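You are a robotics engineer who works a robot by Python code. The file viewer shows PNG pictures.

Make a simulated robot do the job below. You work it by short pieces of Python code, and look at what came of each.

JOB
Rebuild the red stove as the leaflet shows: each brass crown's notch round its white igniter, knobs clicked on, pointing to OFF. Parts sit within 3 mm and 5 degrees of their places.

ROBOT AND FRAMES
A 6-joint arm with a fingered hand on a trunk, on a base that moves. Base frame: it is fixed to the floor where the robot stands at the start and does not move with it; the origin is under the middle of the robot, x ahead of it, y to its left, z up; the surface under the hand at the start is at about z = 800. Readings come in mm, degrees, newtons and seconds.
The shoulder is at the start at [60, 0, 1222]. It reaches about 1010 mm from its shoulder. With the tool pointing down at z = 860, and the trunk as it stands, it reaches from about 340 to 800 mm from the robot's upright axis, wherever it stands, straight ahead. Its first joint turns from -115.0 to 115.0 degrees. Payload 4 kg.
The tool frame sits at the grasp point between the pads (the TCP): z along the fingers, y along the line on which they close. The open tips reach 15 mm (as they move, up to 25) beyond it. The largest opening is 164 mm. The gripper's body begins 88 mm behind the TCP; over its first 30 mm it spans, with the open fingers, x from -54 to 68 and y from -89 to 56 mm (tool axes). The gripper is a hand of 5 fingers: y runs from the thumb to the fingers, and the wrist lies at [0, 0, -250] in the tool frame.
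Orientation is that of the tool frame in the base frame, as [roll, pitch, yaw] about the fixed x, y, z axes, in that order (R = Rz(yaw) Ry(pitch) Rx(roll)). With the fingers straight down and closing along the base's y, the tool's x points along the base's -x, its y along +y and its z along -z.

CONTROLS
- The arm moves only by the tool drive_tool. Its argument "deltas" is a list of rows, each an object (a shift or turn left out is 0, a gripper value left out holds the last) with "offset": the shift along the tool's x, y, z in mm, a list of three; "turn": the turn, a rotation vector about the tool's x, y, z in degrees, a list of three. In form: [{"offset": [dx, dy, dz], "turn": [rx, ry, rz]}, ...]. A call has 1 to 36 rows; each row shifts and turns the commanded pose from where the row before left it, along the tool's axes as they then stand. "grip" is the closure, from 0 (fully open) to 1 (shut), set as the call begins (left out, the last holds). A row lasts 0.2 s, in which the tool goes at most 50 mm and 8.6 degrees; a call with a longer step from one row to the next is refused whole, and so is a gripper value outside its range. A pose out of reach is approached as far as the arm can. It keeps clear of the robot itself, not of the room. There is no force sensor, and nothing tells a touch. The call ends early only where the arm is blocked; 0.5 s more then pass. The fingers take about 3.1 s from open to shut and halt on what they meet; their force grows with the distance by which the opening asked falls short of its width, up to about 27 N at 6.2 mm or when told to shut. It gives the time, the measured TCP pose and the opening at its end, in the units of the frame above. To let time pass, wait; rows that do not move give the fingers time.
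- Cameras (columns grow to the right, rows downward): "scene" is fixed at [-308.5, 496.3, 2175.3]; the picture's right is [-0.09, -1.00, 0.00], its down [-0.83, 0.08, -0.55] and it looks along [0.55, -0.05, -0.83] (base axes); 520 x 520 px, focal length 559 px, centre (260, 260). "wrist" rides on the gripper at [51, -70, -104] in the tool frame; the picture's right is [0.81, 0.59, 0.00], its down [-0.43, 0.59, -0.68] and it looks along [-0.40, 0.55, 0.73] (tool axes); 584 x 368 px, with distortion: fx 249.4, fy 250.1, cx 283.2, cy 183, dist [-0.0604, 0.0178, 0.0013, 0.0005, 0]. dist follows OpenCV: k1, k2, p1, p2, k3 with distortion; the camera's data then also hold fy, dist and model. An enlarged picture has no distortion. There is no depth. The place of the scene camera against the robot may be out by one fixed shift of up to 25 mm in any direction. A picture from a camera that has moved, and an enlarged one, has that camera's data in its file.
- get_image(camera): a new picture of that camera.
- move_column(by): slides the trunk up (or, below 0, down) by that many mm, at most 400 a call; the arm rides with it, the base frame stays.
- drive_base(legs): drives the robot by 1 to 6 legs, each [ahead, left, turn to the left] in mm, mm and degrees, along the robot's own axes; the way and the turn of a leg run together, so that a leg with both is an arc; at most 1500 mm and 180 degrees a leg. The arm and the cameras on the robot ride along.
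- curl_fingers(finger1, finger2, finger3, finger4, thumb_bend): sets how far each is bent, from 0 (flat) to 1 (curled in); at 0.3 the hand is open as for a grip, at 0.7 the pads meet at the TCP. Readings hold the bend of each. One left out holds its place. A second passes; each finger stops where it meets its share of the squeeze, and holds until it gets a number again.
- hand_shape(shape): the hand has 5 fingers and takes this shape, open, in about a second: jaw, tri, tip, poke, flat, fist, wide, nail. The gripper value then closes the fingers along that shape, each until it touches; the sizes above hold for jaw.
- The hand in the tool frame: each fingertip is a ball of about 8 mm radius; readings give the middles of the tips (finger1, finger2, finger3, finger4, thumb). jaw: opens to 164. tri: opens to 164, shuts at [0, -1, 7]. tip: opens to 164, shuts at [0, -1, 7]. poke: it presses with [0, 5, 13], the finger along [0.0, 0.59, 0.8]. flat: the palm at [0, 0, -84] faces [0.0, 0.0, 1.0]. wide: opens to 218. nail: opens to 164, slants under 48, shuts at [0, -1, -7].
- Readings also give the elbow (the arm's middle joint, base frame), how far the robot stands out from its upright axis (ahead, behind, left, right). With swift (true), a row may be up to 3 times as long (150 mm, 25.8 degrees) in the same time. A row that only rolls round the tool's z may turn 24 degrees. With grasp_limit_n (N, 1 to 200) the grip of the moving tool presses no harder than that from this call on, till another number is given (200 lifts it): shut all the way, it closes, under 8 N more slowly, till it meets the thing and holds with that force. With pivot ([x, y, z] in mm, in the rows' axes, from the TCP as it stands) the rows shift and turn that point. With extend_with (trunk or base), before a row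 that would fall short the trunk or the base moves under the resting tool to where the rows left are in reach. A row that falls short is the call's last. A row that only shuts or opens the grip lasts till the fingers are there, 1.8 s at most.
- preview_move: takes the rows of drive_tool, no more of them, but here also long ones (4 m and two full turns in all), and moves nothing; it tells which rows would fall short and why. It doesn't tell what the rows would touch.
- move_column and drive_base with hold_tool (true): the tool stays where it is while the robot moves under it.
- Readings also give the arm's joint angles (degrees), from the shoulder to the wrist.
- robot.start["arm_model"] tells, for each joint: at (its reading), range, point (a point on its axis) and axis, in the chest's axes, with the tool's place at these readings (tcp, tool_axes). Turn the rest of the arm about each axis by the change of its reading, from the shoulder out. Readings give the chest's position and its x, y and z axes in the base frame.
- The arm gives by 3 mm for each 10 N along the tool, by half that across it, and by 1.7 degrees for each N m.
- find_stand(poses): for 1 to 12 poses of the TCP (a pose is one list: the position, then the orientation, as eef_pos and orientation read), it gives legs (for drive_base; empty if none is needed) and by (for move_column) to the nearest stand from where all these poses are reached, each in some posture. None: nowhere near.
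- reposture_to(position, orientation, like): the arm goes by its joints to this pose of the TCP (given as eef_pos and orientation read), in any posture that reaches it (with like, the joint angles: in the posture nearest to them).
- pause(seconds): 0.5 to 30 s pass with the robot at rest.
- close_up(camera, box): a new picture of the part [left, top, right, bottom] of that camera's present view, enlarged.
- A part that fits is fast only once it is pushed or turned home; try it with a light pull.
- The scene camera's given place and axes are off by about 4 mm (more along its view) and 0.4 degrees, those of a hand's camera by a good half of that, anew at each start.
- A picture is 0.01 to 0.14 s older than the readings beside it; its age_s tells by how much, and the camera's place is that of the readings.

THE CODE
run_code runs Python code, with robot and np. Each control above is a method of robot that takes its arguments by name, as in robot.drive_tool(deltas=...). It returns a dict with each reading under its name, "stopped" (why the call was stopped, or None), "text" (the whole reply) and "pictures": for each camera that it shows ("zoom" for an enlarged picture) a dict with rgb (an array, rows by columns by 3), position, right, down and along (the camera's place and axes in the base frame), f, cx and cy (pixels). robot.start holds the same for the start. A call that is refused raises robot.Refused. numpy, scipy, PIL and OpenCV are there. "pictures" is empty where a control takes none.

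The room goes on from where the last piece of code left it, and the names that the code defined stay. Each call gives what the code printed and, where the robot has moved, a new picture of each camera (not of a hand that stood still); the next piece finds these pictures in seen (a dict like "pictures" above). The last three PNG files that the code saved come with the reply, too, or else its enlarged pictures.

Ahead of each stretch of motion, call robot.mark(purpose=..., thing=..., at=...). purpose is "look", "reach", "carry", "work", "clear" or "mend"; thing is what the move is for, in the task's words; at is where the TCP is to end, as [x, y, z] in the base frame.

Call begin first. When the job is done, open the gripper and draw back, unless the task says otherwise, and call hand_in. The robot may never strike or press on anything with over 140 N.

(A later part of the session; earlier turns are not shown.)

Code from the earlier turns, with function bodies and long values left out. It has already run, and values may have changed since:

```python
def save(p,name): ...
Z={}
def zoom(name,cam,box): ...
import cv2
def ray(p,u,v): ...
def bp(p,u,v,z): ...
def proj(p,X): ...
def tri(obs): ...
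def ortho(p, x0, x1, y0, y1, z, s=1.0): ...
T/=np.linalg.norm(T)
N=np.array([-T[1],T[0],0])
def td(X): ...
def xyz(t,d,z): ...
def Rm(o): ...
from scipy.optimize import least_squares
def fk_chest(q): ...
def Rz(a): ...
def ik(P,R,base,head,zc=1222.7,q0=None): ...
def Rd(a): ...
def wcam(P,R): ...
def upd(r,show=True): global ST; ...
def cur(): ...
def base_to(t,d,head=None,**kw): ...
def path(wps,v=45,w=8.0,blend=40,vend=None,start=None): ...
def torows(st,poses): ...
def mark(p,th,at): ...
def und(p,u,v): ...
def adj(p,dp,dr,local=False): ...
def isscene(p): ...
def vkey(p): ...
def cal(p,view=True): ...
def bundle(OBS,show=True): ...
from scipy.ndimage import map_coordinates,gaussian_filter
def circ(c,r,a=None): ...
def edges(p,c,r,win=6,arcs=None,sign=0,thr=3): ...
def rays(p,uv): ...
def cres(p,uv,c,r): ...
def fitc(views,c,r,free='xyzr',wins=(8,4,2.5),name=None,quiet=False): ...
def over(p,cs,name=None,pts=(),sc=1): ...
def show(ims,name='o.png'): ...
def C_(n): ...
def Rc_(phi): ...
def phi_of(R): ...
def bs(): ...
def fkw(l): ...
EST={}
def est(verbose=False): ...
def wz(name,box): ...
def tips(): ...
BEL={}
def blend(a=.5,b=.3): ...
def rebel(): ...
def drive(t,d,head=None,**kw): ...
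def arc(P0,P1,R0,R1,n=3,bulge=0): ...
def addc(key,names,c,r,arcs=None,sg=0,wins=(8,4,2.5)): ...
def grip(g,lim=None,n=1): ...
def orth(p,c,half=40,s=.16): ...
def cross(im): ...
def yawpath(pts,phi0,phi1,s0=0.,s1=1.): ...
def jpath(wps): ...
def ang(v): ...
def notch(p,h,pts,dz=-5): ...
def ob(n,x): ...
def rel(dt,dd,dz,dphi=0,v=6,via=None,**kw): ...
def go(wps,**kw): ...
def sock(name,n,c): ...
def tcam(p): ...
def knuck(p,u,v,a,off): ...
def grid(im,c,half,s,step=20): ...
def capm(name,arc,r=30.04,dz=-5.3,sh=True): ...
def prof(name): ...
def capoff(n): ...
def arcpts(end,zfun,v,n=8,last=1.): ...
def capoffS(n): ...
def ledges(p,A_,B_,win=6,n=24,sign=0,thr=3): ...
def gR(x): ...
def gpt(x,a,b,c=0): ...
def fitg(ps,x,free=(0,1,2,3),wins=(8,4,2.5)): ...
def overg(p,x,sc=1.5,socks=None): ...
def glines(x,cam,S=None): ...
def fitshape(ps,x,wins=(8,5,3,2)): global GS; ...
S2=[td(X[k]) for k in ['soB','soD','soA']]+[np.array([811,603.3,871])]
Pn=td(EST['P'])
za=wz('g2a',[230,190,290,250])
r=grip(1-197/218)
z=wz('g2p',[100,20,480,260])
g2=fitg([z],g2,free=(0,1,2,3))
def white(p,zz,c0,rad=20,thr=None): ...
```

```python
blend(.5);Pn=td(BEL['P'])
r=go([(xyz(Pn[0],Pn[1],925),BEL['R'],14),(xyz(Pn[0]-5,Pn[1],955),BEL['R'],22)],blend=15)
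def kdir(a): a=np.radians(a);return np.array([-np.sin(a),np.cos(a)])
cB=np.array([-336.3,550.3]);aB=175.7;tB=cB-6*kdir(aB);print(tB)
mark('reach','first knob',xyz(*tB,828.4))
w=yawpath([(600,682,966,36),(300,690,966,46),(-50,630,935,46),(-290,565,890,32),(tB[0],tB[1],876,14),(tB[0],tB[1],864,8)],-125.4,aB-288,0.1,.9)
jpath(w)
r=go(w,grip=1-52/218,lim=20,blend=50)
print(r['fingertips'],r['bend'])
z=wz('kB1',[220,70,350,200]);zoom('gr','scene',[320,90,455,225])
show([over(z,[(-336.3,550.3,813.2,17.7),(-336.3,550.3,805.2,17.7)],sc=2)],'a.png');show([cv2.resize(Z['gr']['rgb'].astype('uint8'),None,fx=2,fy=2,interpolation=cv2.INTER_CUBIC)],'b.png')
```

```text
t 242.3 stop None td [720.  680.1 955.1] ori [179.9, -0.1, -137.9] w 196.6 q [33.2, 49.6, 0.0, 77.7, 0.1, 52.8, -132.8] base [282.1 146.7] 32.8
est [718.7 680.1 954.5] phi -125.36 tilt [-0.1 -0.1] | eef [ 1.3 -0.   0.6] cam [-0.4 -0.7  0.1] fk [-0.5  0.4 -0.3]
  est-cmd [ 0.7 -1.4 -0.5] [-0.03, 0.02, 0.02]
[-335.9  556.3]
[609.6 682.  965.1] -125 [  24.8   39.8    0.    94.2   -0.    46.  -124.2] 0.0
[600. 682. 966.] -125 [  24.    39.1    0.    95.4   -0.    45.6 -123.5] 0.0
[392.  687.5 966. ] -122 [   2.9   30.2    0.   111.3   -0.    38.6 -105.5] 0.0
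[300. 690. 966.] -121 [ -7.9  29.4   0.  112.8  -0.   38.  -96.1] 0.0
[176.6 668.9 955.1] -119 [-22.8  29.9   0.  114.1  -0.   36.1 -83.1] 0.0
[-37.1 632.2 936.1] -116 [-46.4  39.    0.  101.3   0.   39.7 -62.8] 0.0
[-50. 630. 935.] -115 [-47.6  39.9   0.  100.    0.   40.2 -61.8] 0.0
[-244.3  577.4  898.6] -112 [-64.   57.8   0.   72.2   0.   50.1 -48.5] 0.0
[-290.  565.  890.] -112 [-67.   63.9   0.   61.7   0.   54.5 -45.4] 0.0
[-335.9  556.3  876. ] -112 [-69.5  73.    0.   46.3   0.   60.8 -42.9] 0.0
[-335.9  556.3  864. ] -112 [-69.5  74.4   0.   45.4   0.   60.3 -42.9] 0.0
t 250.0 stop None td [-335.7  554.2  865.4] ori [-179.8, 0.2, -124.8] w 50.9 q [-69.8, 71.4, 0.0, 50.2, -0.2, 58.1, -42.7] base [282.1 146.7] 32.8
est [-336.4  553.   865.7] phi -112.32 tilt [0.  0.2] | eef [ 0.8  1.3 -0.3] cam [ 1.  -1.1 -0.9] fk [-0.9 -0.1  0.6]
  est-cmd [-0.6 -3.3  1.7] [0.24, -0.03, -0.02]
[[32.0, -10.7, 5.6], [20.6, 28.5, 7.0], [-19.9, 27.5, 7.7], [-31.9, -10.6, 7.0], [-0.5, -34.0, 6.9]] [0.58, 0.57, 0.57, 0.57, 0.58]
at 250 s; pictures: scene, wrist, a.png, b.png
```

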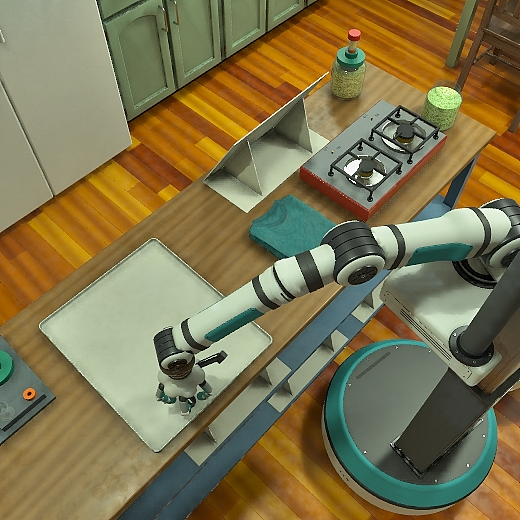

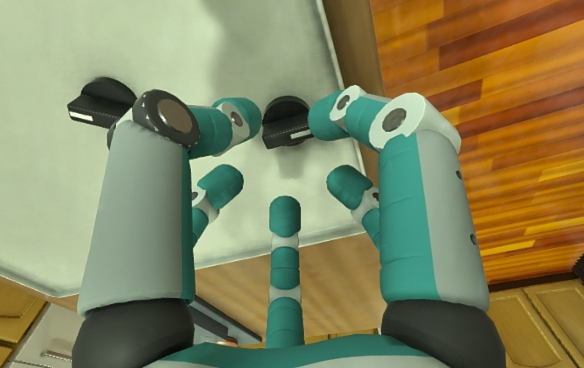

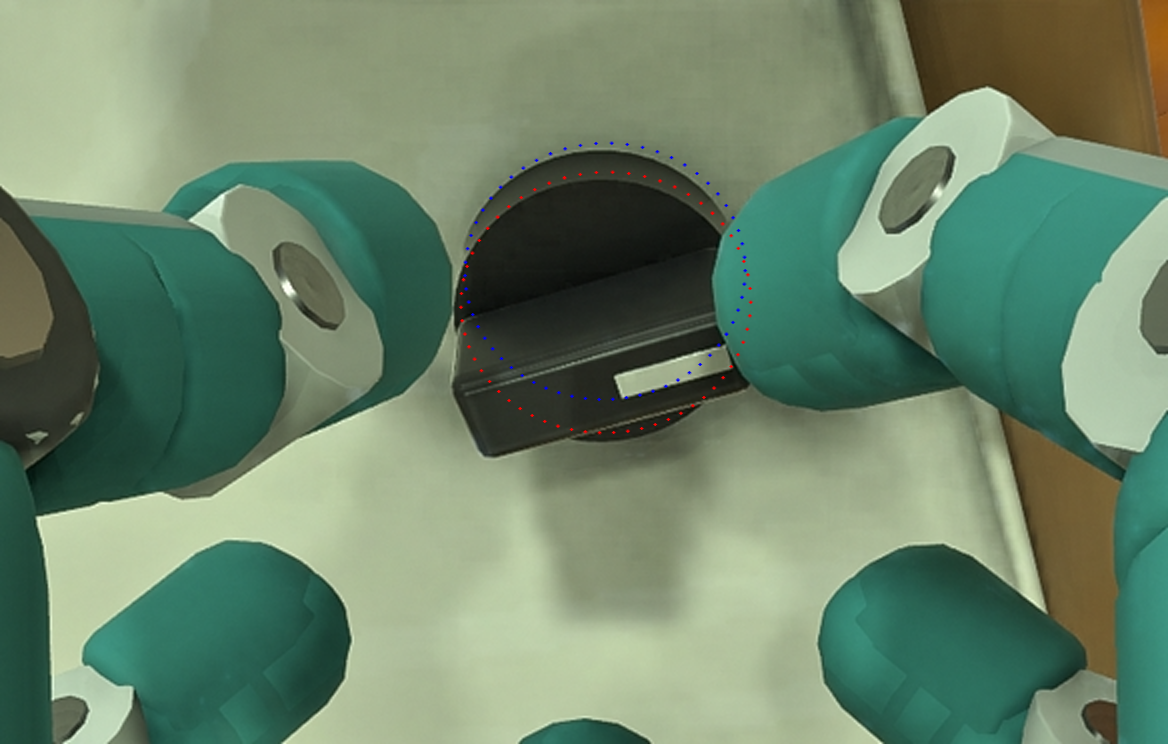

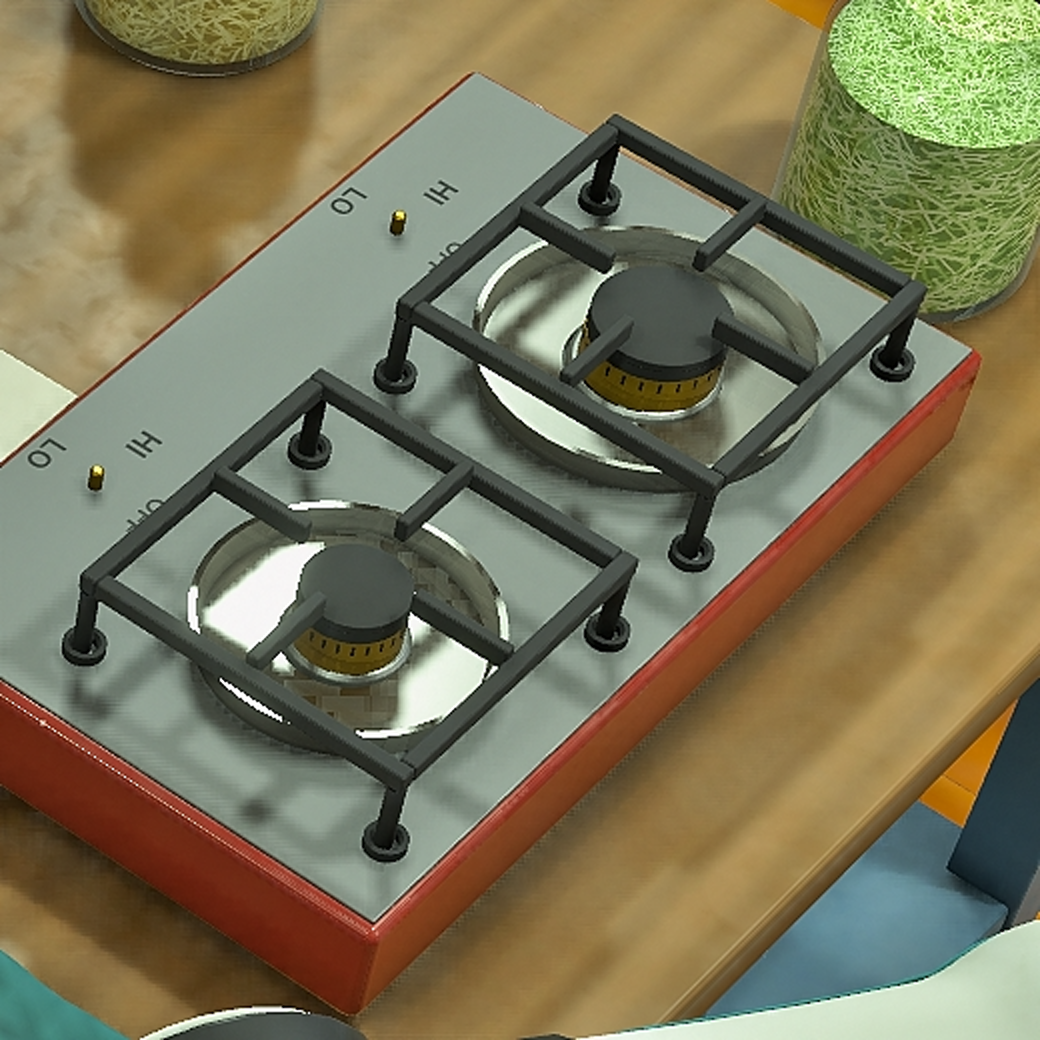

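```python
KS=np.array([17.8,8.0,6.0,16.5,24.0,2.4,15.5,1.5,24.15]) # r, disc h, half w, half l, top, mark from, mark to, mark half w, mark z
def kpt(x,a,b,c):  # a: across (right of the mark's direction), b: along the mark
    return xyz(*x[:3])+np.stack(np.broadcast_arrays(a,b,c),-1)@np.stack([T,N,[0,0,1.]])@gR(x).T
def ksamples(x,cam,S=None):
    r,h,hw,hl,H,m0,m1,mw,mz=KS if S is None else S
    cl=gR(x).T@(cam-xyz(*x[:3]));ca,cb,cz=cl@T,cl@N,cl[2];out=[]
    def hid(p):
        s=np.linspace(.02,40,80)[:,None];v=np.array([ca,cb,cz])-p;q=p+s*v/np.linalg.norm(v)
        return ((abs(q[:,0])<hw-.3)&(abs(q[:,1])<hl-.3)&(q[:,2]<H-.3)).any()
    for k,an in enumerate(np.radians(np.arange(0,360,6.))):
        n_=np.array([np.cos(an),np.sin(an)]);front=n_@(np.array([ca,cb])-r*n_)>0
        f=lambda S,an=an,front=front:(np.array([S[0]*np.cos(an),S[0]*np.sin(an),0 if front else S[1]]))
        tg=np.array([-n_[1],n_[0],0]);p=f((r,h))
        if abs(n_@(np.array([ca,cb])-r*n_))>.25*np.hypot(ca,cb) and not hid(p): out.append((f,tg,'sil'))
        if front and n_@(np.array([ca,cb])-r*n_)>.5*np.hypot(ca,cb): out.append((lambda S,an=an:np.array([S[0]*np.cos(an),S[0]*np.sin(an),S[1]]),tg,'in'))
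    for s in np.linspace(.15,.85,8):
        for sg in(-1,1): out.append((lambda S,s=s,sg=sg:np.array([sg*S[7],S[5]+s*(S[6]-S[5]),S[8]]),np.array([0,1.,0]),'mark'))
    for s in(-.4,0,.4):
        for i in(5,6): out.append((lambda S,s=s,i=i:np.array([s*S[7],S[i],S[8]]),np.array([1.,0,0]),'mark'))
    e=.35
    for sg in(-1,1):
        if sg*ca<hw:
            for s in np.linspace(-.85,.85,14): out.append((lambda S,s=s,sg=sg:np.array([sg*(S[2]-e),s*S[3],S[4]-e]),np.array([0,1.,0]),'sil'))
        if sg*cb<hl:
            for s in np.linspace(-.6,.6,5): out.append((lambda S,s=s,sg=sg:np.array([s*S[2],sg*(S[3]-e),S[4]-e]),np.array([1.,0,0]),'sil'))
    return out
def kedges(p,x,win,S=None):
    S=KS if S is None else S
    if '_g' not in p: p['_g']=gaussian_filter(p['rgb'].astype(float),(.7,.7,0))
    im=p['_g'];out=[];pos=np.array(p['position'])
    for f,tg,kind in ksamples(x,pos,S):
        l=f(S);uv=proj(p,np.array([kpt(x,*l),kpt(x,*(l+.1*tg))]));t_=uv[1]-uv[0];t_/=np.linalg.norm(t_);nr=np.array([t_[1],-t_[0]])
        sc=p['f']/np.linalg.norm(kpt(x,*l)-pos);w_=min(win,1.3)*sc if kind=='mark' else win*sc
        s=np.arange(-w_-1,w_+1.01,.25);pts=uv[0]+s[:,None]*nr
        if pts.min()<1 or pts[:,0].max()>im.shape[1]-2 or pts[:,1].max()>im.shape[0]-2: continue
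        pr=np.stack([map_coordinates(im[...,ch],[pts[:,1],pts[:,0]],order=1) for ch in range(3)],1)
        gm=abs((pr[8:]-pr[:-8]).mean(1))/2;j=gm.argmax()
        if j in(0,len(gm)-1) or gm[j]<(1.5 if kind=='in' else 6): continue
        a_,b_=pr[max(j-4,0)],pr[min(j+12,len(pr)-1)]
        if any(c[0]<.72*c[1] for c in(a_,b_)) or min(a_.mean(),b_.mean())>110: continue
        if kind=='in' and max(a_.mean(),b_.mean())>110: continue
        if kind=='mark' and max(a_.mean(),b_.mean())<120: continue
        out.append((f,tg,pts[j+4],kind))
    return out
def kres(p,x,E,S):
    if not E: return np.zeros(0)
    L=np.array([e[0](S) for e in E]);Tg=np.array([e[1] for e in E]);A_=kpt(x,*L.T);D=kpt(x,*(L+Tg).T)-A_
    d=rays(p,np.array([e[2] for e in E]));n_=np.cross(d,D);n_/=np.linalg.norm(n_,axis=1)[:,None];return (n_*(A_-p['position'])).sum(1)
def fitk(ps,x,free=(0,1,3),wins=(2,1,.6),prior=None):
    x=np.array(x,float);free=list(free);x0=x.copy()
    for win in wins:
        E=[kedges(p,x,win) for p in ps]
        def f(y):
            xx=x.copy();xx[free]=y;o=[kres(p,xx,e,KS) for p,e in zip(ps,E)]
            if prior is not None: o.append(((xx-x0)/np.array(prior)*.1)[free])
            return np.concatenate(o)
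        s=least_squares(f,x[free],loss='cauchy',f_scale=.15);x[free]=s.x
    sd=np.sqrt(np.diag(np.linalg.pinv(s.jac.T@s.jac)))*.1
    print('knob',x.round(2).tolist(),[len(e) for e in E],np.median(abs(s.fun)).round(3),'sd',sd.round(2).tolist());return x
def overk(p,x,sc=1.5,extra=[]):
    im=over(p,extra,sc=sc)
    for f,tg,kind in ksamples(x,np.array(p['position'])):
        uv=proj(p,kpt(x,*f(KS)))[0];cv2.circle(im,tuple(int(round(((k+.5)*sc-.5)*16)) for k in uv),18,(255,255,0) if kind!='mark' else (255,0,0),-1,cv2.LINE_AA,4)
    return im
PS=[z,C_('kB'),Z['v52k'],Z['v36k2'],Z['v36k'],C_('kA')]
XS=[[-337.3,550.3,805.2,175.7,0,0]]+[[-336.3,550.3,805.2,175.7,0,0]]*3+[[-276.7,657.5,805.2,-40,0,0]]*2
PS=[cal(p) if i in(2,3,4) else p for i,p in enumerate(PS)]
XS=[fitk([p],x,wins=(2.5,1.5,1)) for p,x in zip(PS,XS)]
show([overk(p,x,1) for p,x in zip(PS[:3],XS[:3])],'a.png');show([overk(p,x,1) for p,x in zip(PS[3:],XS[3:])],'b.png')
```

```text
knob [-336.98, 551.35, 805.2, 174.59, 0.0, 0.0] [83] 0.088 sd [0.02, 0.05, 0.24]
knob [-335.82, 549.78, 805.2, 175.68, 0.0, 0.0] [92] 0.122 sd [0.03, 0.03, 0.18]
knob [-336.99, 551.51, 805.2, 173.29, 0.0, 0.0] [84] 0.112 sd [0.03, 0.05, 0.47]
knob [-335.43, 551.7, 805.2, 175.95, 0.0, 0.0] [91] 0.046 sd [0.04, 0.04, 0.43]
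knob [-276.71, 658.37, 805.2, -41.36, 0.0, 0.0] [92] 0.063 sd [0.03, 0.03, 0.3]
knob [-276.82, 657.28, 805.2, -40.6, 0.0, 0.0] [101] 0.134 sd [0.03, 0.03, 0.26]
at 250 s; pictures: a.png, b.png
```

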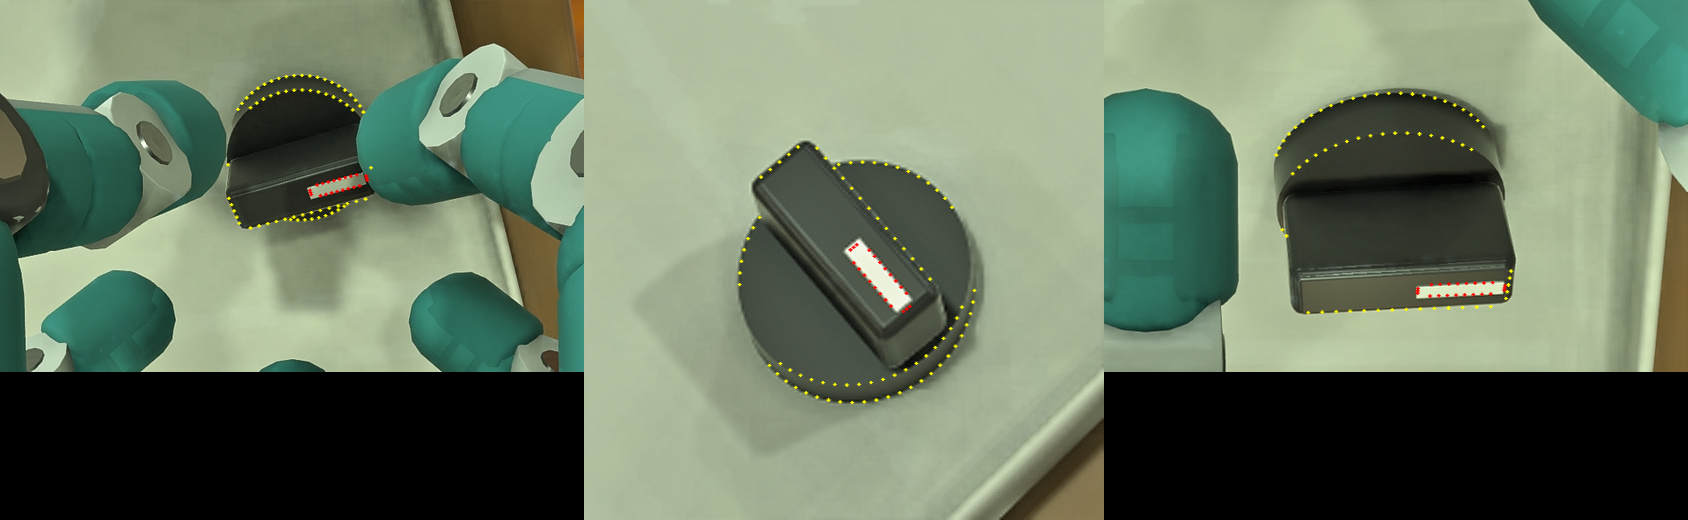

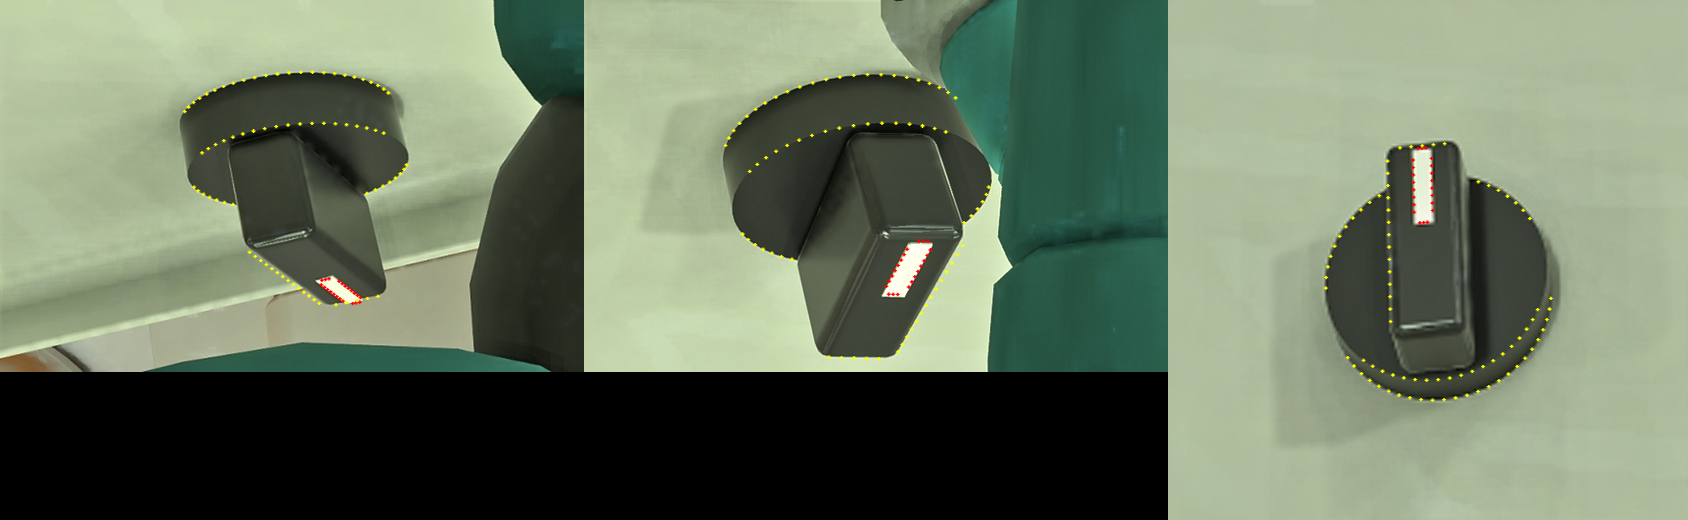

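```python
for win in(1,.7):
    E=[kedges(p,x,win) for p,x in zip(PS,XS)]
    def f(y):
        S_=y[:9];o=[]
        for i,(p,x,e) in enumerate(zip(PS,XS,E)):
            xx=np.array(x,float);xx[[0,1,3]]=y[9+3*i:12+3*i];o.append(kres(p,xx,e,S_))
        return np.concatenate(o+[(S_-KS)*.05])
    s=least_squares(f,np.r_[KS,np.concatenate([np.array(x)[[0,1,3]] for x in XS])],loss='cauchy',f_scale=.15)
    KS=s.x[:9]
    for i in range(6): XS[i][[0,1,3]]=s.x[9+3*i:12+3*i]
    print(KS.round(2).tolist(),np.median(abs(s.fun)))
print(np.array(XS).round(2).tolist())
kB=fitk([z],XS[0]);fitk([z],kB,free=(0,1,2,3));fitk([z],kB,free=(0,1,2,3,4,5))
za=wz('kA1',[50,60,150,140]);kA=fitk([za],XS[5],wins=(2.5,1.5,1,.6))
show([overk(z,kB,1.5),overk(za,kA,1.5)],'a.png')
```

```text
[17.97, 7.95, 5.86, 16.9, 23.57, 1.96, 15.07, 1.56, 24.21] 0.04247971156999597
[17.97, 7.97, 5.86, 16.94, 23.59, 1.95, 15.06, 1.56, 24.23] 0.04470419441858553
[[-337.15, 551.34, 805.2, 175.86, 0.0, 0.0], [-335.79, 549.89, 805.2, 175.65, 0.0, 0.0], [-337.21, 551.31, 805.2, 174.27, 0.0, 0.0], [-335.38, 551.49, 805.2, 175.91, 0.0, 0.0], [-276.68, 658.2, 805.2, -40.12, 0.0, 0.0], [-276.67, 657.38, 805.2, -40.29, 0.0, 0.0]]
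knob [-337.14, 551.34, 805.2, 175.92, 0.0, 0.0] [84] 0.053 sd [0.02, 0.03, 0.2]
knob [-337.1, 551.33, 805.28, 175.92, 0.0, 0.0] [84] 0.037 sd [0.07, 0.04, 0.14, 0.2]
knob [-337.1, 551.33, 805.21, 176.05, -0.03, -0.21] [84] 0.036 sd [0.08, 0.05, 0.14, 0.26, 0.18, 0.13]
knob [-277.95, 659.02, 805.2, -39.62, 0.0, 0.0] [68] 0.029 sd [0.03, 0.03, 0.21]
at 250 s; pictures: a.png
```

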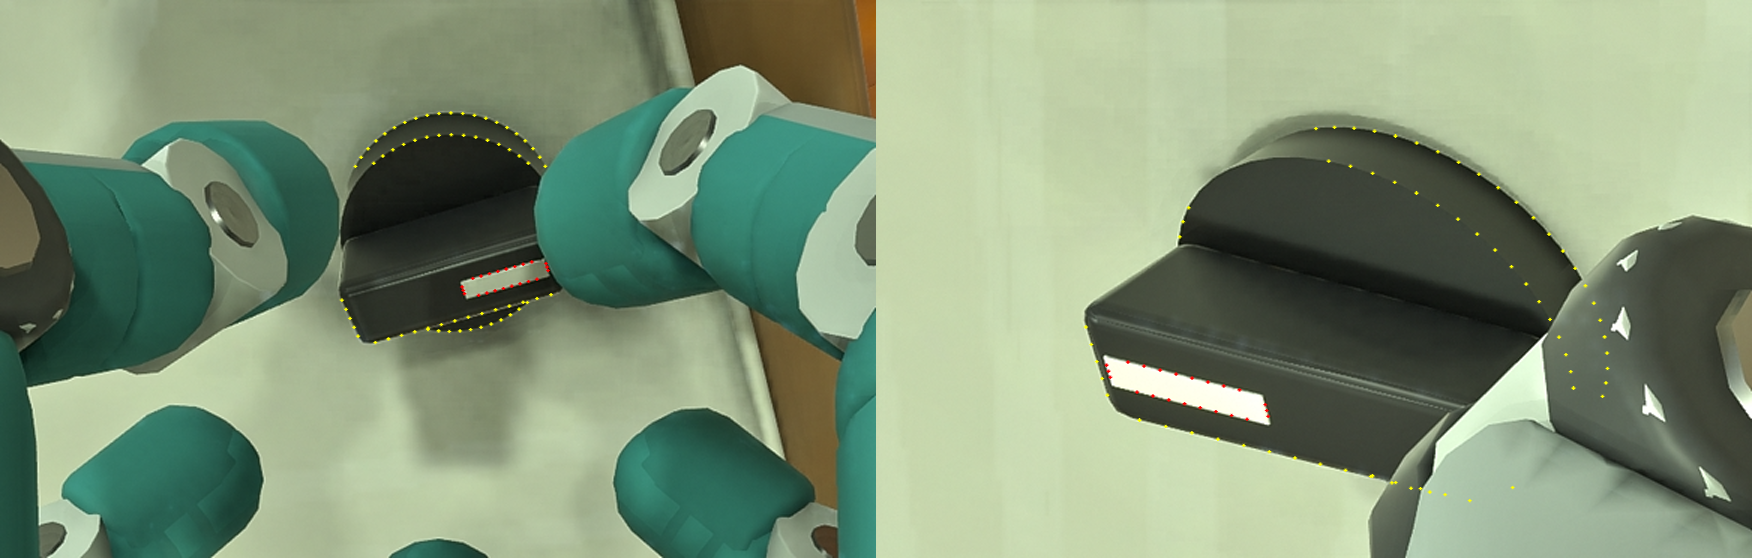

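```python
r=rel(-.3,4.3,-36.5,dphi=.2,v=9,via=-14)
z=wz('kB2',[235,110,335,210]);k=fitk([z],kB,free=(0,1,2,3))
def krel(k):
    o=k[:2]-td(EST['P'])[:2];u=kdir(k[3]);print('knob-TCP along mark %.1f across(right) %.1f z %.1f | yaw-phi %.1f'%(o@u,o@np.array([u[1],-u[0]]),k[2]-EST['P'][2],(k[3]-phi_of(EST['R']))%360))
krel(k)
show([overk(z,k,2)],'a.png')
```

```text
t 251.4 stop None td [-336.   557.   828.3] ori [-179.9, 0.1, -124.4] w 50.9 q [-69.5, 76.7, 0.0, 45.7, -0.1, 57.5, -43.4] base [282.1 146.7] 32.8
est [-336.9  556.7  828.6] phi -111.89 tilt [0.1 0.1] | eef [ 0.9  0.3 -0.3] cam [ 0.2 -0.4 -0.1] fk [-0.6  0.1  0.2]
  est-cmd [-0.8 -3.9  1.1] [0.11, -0.09, 0.21]
knob [-337.03, 551.24, 804.43, 175.43, 0.0, 0.0] [70] 0.03 sd [0.07, 0.04, 0.11, 0.19]
knob-TCP along mark 5.5 across(right) -0.3 z -24.1 | yaw-phi 287.3
at 251 s; pictures: scene, wrist, a.png
```

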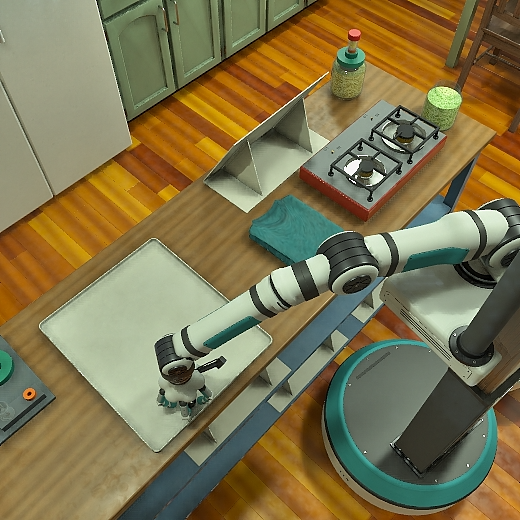

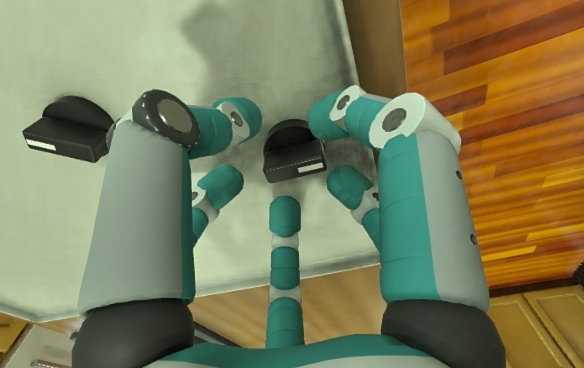

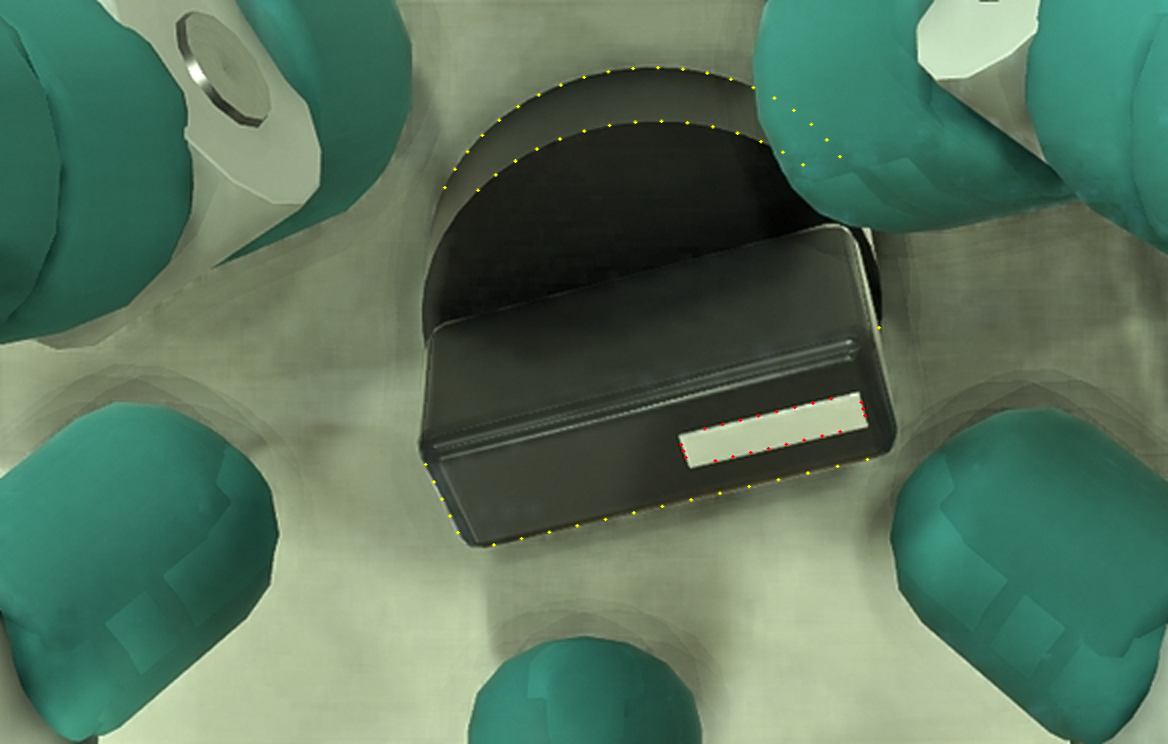

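```python
r=grip(1,20);print(r['width'])
z=wz('kB3',[235,110,335,210]);k=fitk([z],k,free=(0,1,2,3),wins=(2.5,1.5,1,.6));krel(k);k6=fitk([z],k,free=(0,1,2,3,4,5),wins=(1,.6),prior=[3,3,3,5,3,3])
show([overk(z,k,2)],'a.png')
zoom('kBs','scene',[158,372,218,432]);show([Z['kBs']['rgb']],'b.png')
```

```text
t 253.7 stop None td [-336.   556.9  828.4] ori [-179.8, 0.1, -124.4] w 15.0 q [-69.5, 76.6, 0.0, 45.8, -0.1, 57.5, -43.4] base [282.1 146.7] 32.8
[0.69, 0.68, 0.69, 0.68, 0.67] [[12.4, -9.2, 3.4], [7.5, 11.9, 5.0], [-5.5, 9.5, 6.4], [-13.2, -3.3, 5.5], [-0.2, -11.3, 5.3]]
est [-336.8  556.6  828.9] phi -111.89 tilt [0.1 0.1] | eef [ 0.8  0.3 -0.5] cam [ 0.2 -0.4 -0.4] fk [-0.5  0.1  0.4]
15.0
knob [-335.43, 548.14, 808.61, 179.07, 0.0, 0.0] [24] 0.057 sd [0.33, 0.16, 0.66, 2.07]
knob-TCP along mark 8.5 across(right) -1.5 z -20.3 | yaw-phi 291.0
knob [-336.11, 548.67, 806.51, 178.29, 0.28, -2.37] [25] 0.023 sd [0.4, 0.22, 0.94, 1.85, 0.48, 0.72]
at 254 s; pictures: scene, wrist, a.png, b.png
```

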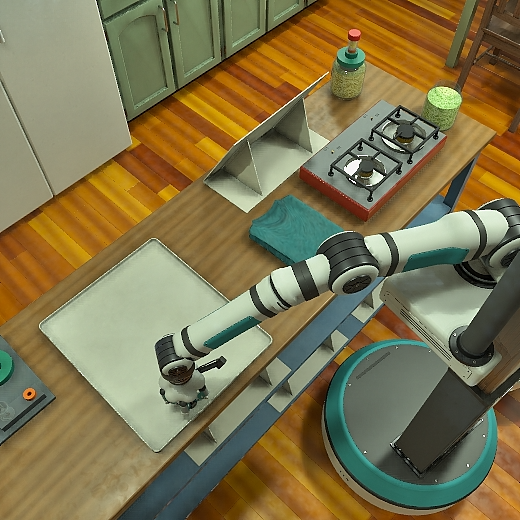

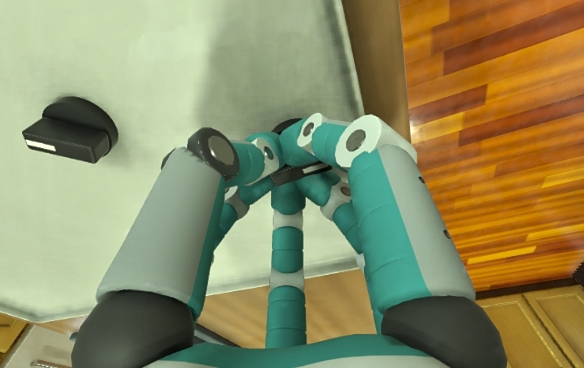

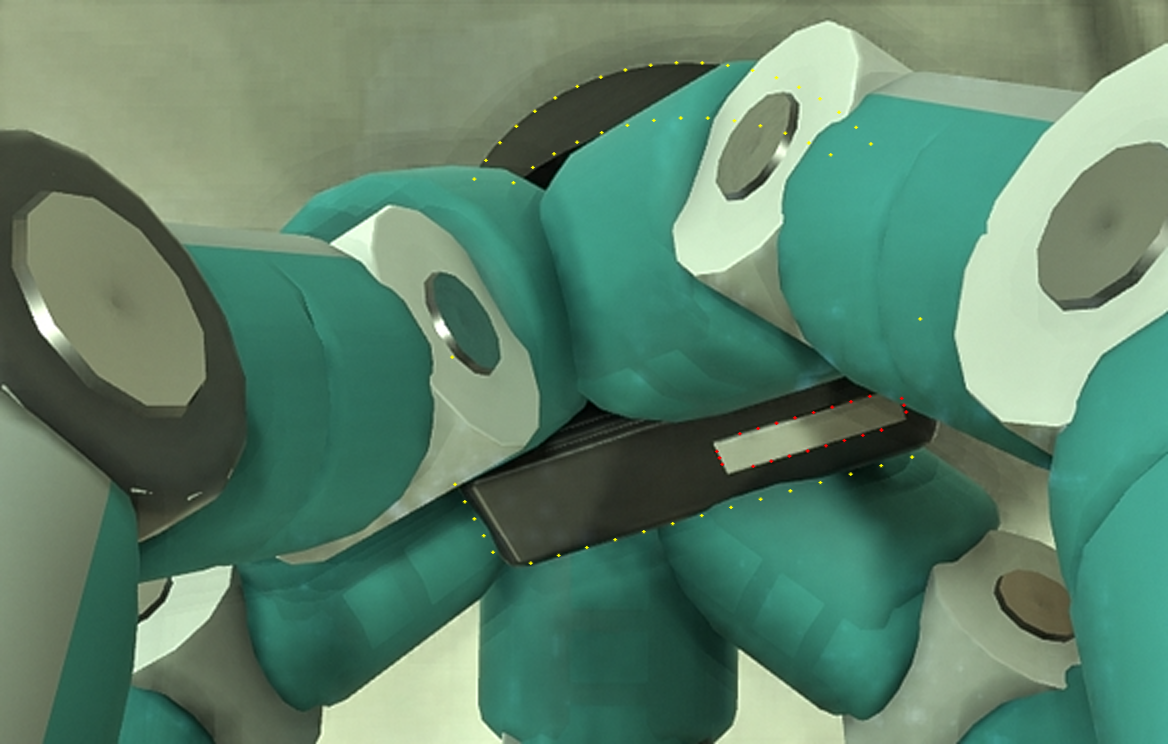

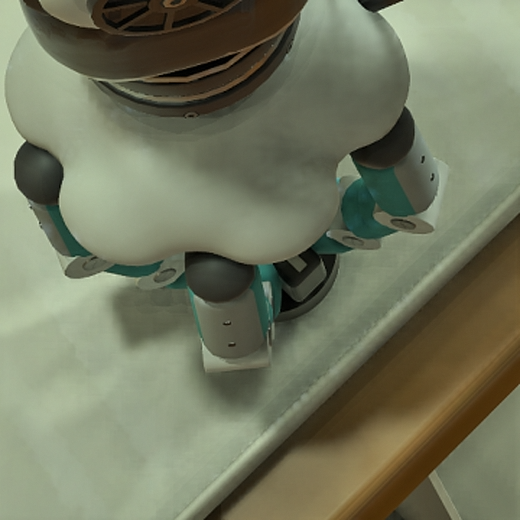

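```python
mark('carry','first knob',xyz(523,811,889))
r=go([(BEL['P']+xyz(0,0,14),BEL['R'],7),(BEL['P']+xyz(8,4,45),BEL['R'],14)],blend=12)
print(r['fingertips'],r['width'])
Pn=td(EST['P'])
z=wz('kB4',[255,113,335,190])
k0=np.r_[Pn[:2]+8.3*kdir(178.5),Pn[2]-21.5,phi_of(EST['R'])+290.5,0,0]
k=fitk([z],k0,free=(0,1,2,3),wins=(2,1.5,1,.6));krel(k);k6=fitk([z],k,free=(0,1,2,3,4,5),wins=(1,.6),prior=[3,3,3,5,3,3]);krel(k6)
show([overk(z,k6,2.5)],'a.png')
u=proj(C_('kBs'),EST['P'])[0]/520*60+[158,372];print(u)
zoom('kBs','scene',[int(u[0])-18,int(u[1])-14,int(u[0])+18,int(u[1])+22]);show([overk(C_('kBs'),k6,1.5)],'b.png')
```

```text
t 255.1 stop None td [-325.9  563.1  874.4] ori [-179.9, 0.1, -124.4] w 14.3 q [-68.7, 69.8, 0.0, 52.0, -0.1, 58.0, -44.2] base [282.1 146.7] 32.8
est [-327.1  562.4  874.2] phi -111.91 tilt [0.  0.1] | eef [1.1 0.7 0.2] cam [-0.2 -1.2 -1. ] fk [-0.4  0.2  0.4]
  est-cmd [ 1.1 -2.2  1.7] [0.13, -0.03, 0.19]
[[13.3, -6.8, 4.0], [4.6, 13.4, 4.7], [-5.5, 8.2, 6.6], [-13.9, -3.6, 4.6], [0.0, -11.9, 6.3]] 14.3
knob [-326.83, 554.3, 853.75, 173.92, 0.0, 0.0] [28] 0.029 sd [0.19, 0.07, 0.35, 1.0]
knob-TCP along mark 8.0 across(right) -1.1 z -20.4 | yaw-phi 285.8
knob [-326.85, 554.25, 853.64, 174.24, -0.17, -0.22] [28] 0.023 sd [0.21, 0.17, 0.58, 1.2, 0.49, 0.84]
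knob-TCP along mark 8.1 across(right) -1.0 z -20.5 | yaw-phi 286.1
[185.2 385.9]
at 255 s; pictures: scene, wrist, a.png, b.png
```

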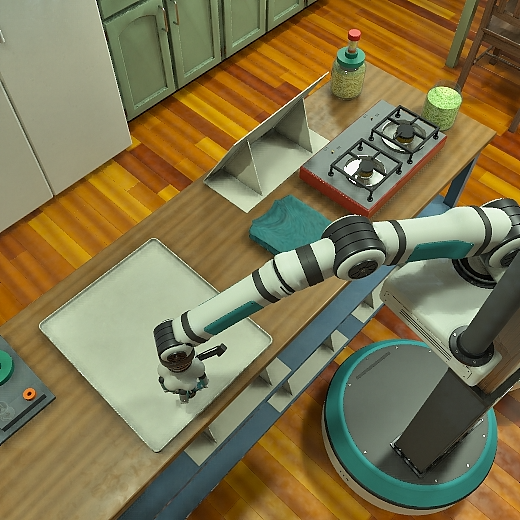

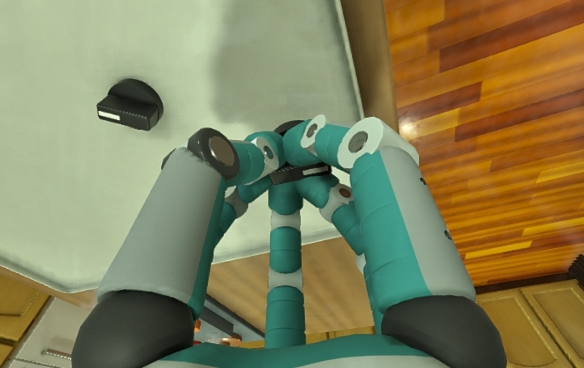

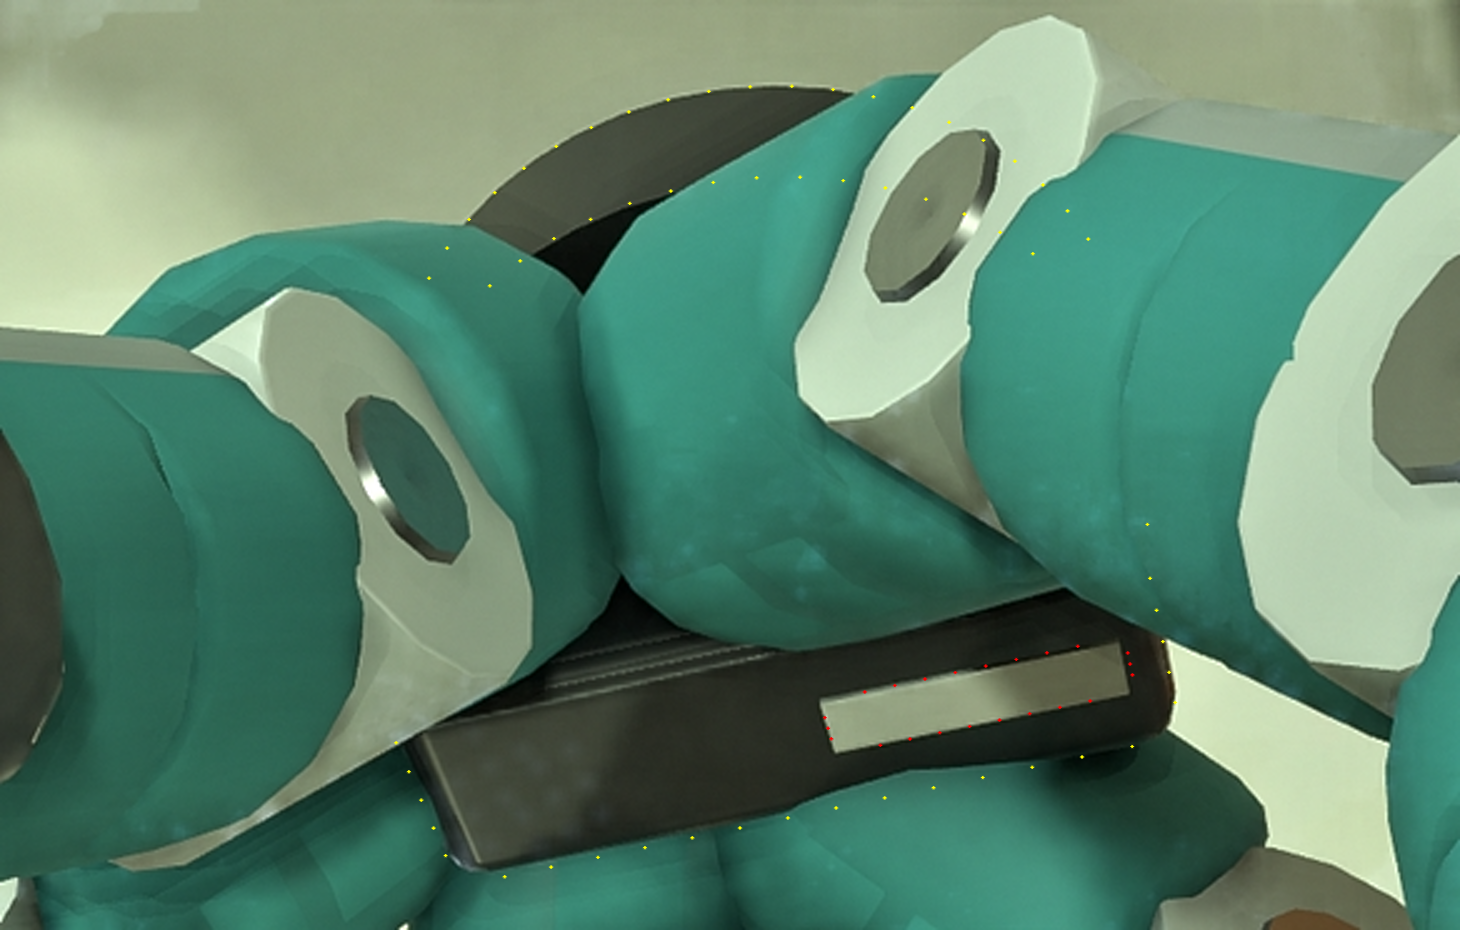

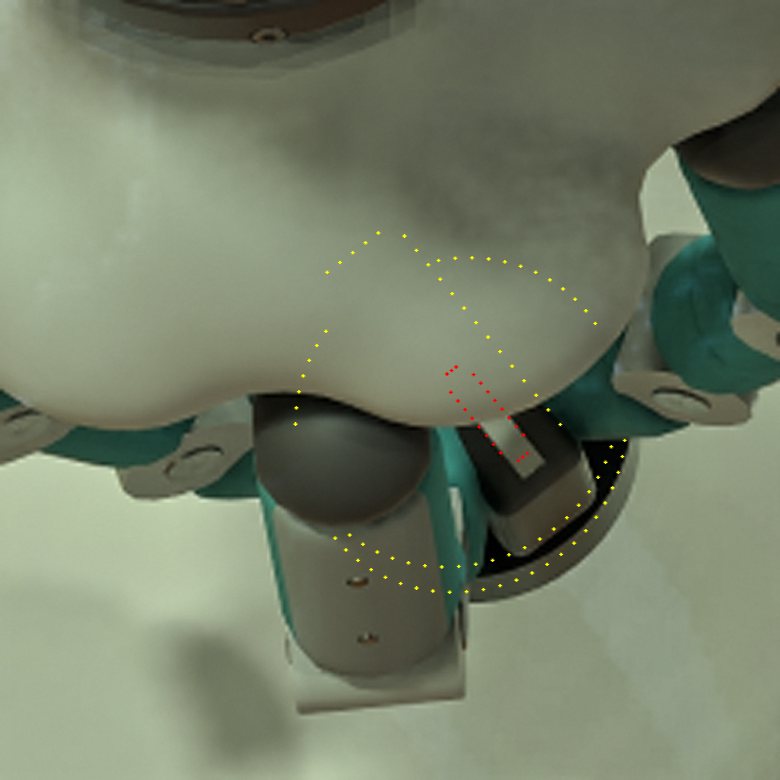

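```python
blend(.5)
w=yawpath([(-270,590,910,24),(0,690,948,36),(300,772,958,36),(470,804,958,24),(517,810,953,12),(521.9,810.5,938,7)],-111.9,-105.2,0.1,.9)
jpath(w)
r=go(w,blend=45)
print(r['fingertips'],r['width'])
Pn=td(EST['P'])
z=wz('kB5',[255,113,335,190])
k0=np.r_[Pn[:2]+[1.1,-8.1],Pn[2]-20.5,phi_of(EST['R'])+286,0,0]
k=fitk([z],k0,free=(0,1,2,3),wins=(2,1.5,1,.6));krel(k);k6=fitk([z],k,free=(0,1,2,3,4,5),wins=(1,.6),prior=[3,3,3,5,3,3]);krel(k6)
zs=wz('stL1',[235,60,345,140])
show([overk(z,k6,1.5),over(zs,[(523,802.4,875,3),(523,802.4,867,3)],sc=1.5)],'a.png')
zoom('kBs','scene',[310,125,370,185]);show([overk(C_('kBs'),k6,2,[(523,802.4,875,3),(523,802.4,867,3)])],'b.png')
```

```text
[-270.  590.  910.] -112 [-64.4  61.3   0.   63.5  -0.   55.3 -48.3] 0.0
[-253.4  596.2  912.3] -112 [-63.1  59.3   0.   67.   -0.   53.8 -49.6] 0.0
[-83.9 658.9 936.2] -110 [-48.4  45.1   0.   90.   -0.1  45.  -65.9] 0.0
[ -0. 690. 948.] -109 [-39.9  40.9   0.   95.6  -0.1  43.6 -75.3] 0.0
[ 88.7 714.2 951. ] -109 [-30.6  38.4   0.   99.6  -0.1  42.1 -85.5] 0.0
[264.4 762.3 956.8] -107 [ -11.7   38.9    0.    97.6   -0.1   43.6 -106.1] 0.0
[300. 772. 958.] -107 [  -8.    39.9    0.    95.5   -0.1   44.6 -110.1] 0.0
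[442.8 798.9 958. ] -105 [   5.4   45.9    0.    84.6   -0.1   49.6 -124.9] 0.0
[470. 804. 958.] -105 [   7.7   47.6    0.    81.5   -0.1   51.  -127.2] 0.0
[517. 810. 953.] -105 [  11.6   51.1    0.    75.8   -0.1   53.2 -131. ] 0.0
[521.9 810.5 938. ] -105 [  12.    52.8    0.    75.    -0.1   52.2 -131.4] 0.0
t 263.3 stop None td [522.1 807.3 937.4] ori [-180.0, -0.2, -117.9] w 14.8 q [12.2, 52.1, 0.0, 76.0, -0.2, 51.9, -131.6] base [282.1 146.7] 32.8
est [521.5 807.6 936.6] phi -105.35 tilt [ 0.1 -0.2] | eef [ 0.7 -0.3  0.8] cam [-0.7  0.2  0.1] fk [ 0.   0.1 -0.5]
  est-cmd [-0.4 -2.9 -1.4] [-0.18, -0.07, -0.15]
[[13.8, -7.6, 4.0], [5.6, 13.0, 4.8], [-7.2, 9.0, 6.1], [-13.9, -3.6, 4.6], [0.0, -11.9, 6.3]] 14.8
knob [522.37, 799.98, 915.33, 177.65, 0.0, 0.0] [30] 0.04 sd [0.19, 0.05, 0.35, 0.87]
knob-TCP along mark 7.6 across(right) -1.2 z -21.3 | yaw-phi 283.0
knob [522.07, 799.84, 914.16, 178.01, -0.6, -1.66] [28] 0.025 sd [0.17, 0.19, 0.55, 1.01, 0.49, 0.97]
knob-TCP along mark 7.8 across(right) -0.9 z -22.4 | yaw-phi 283.4
at 263 s; pictures: scene, wrist, a.png, b.png
```

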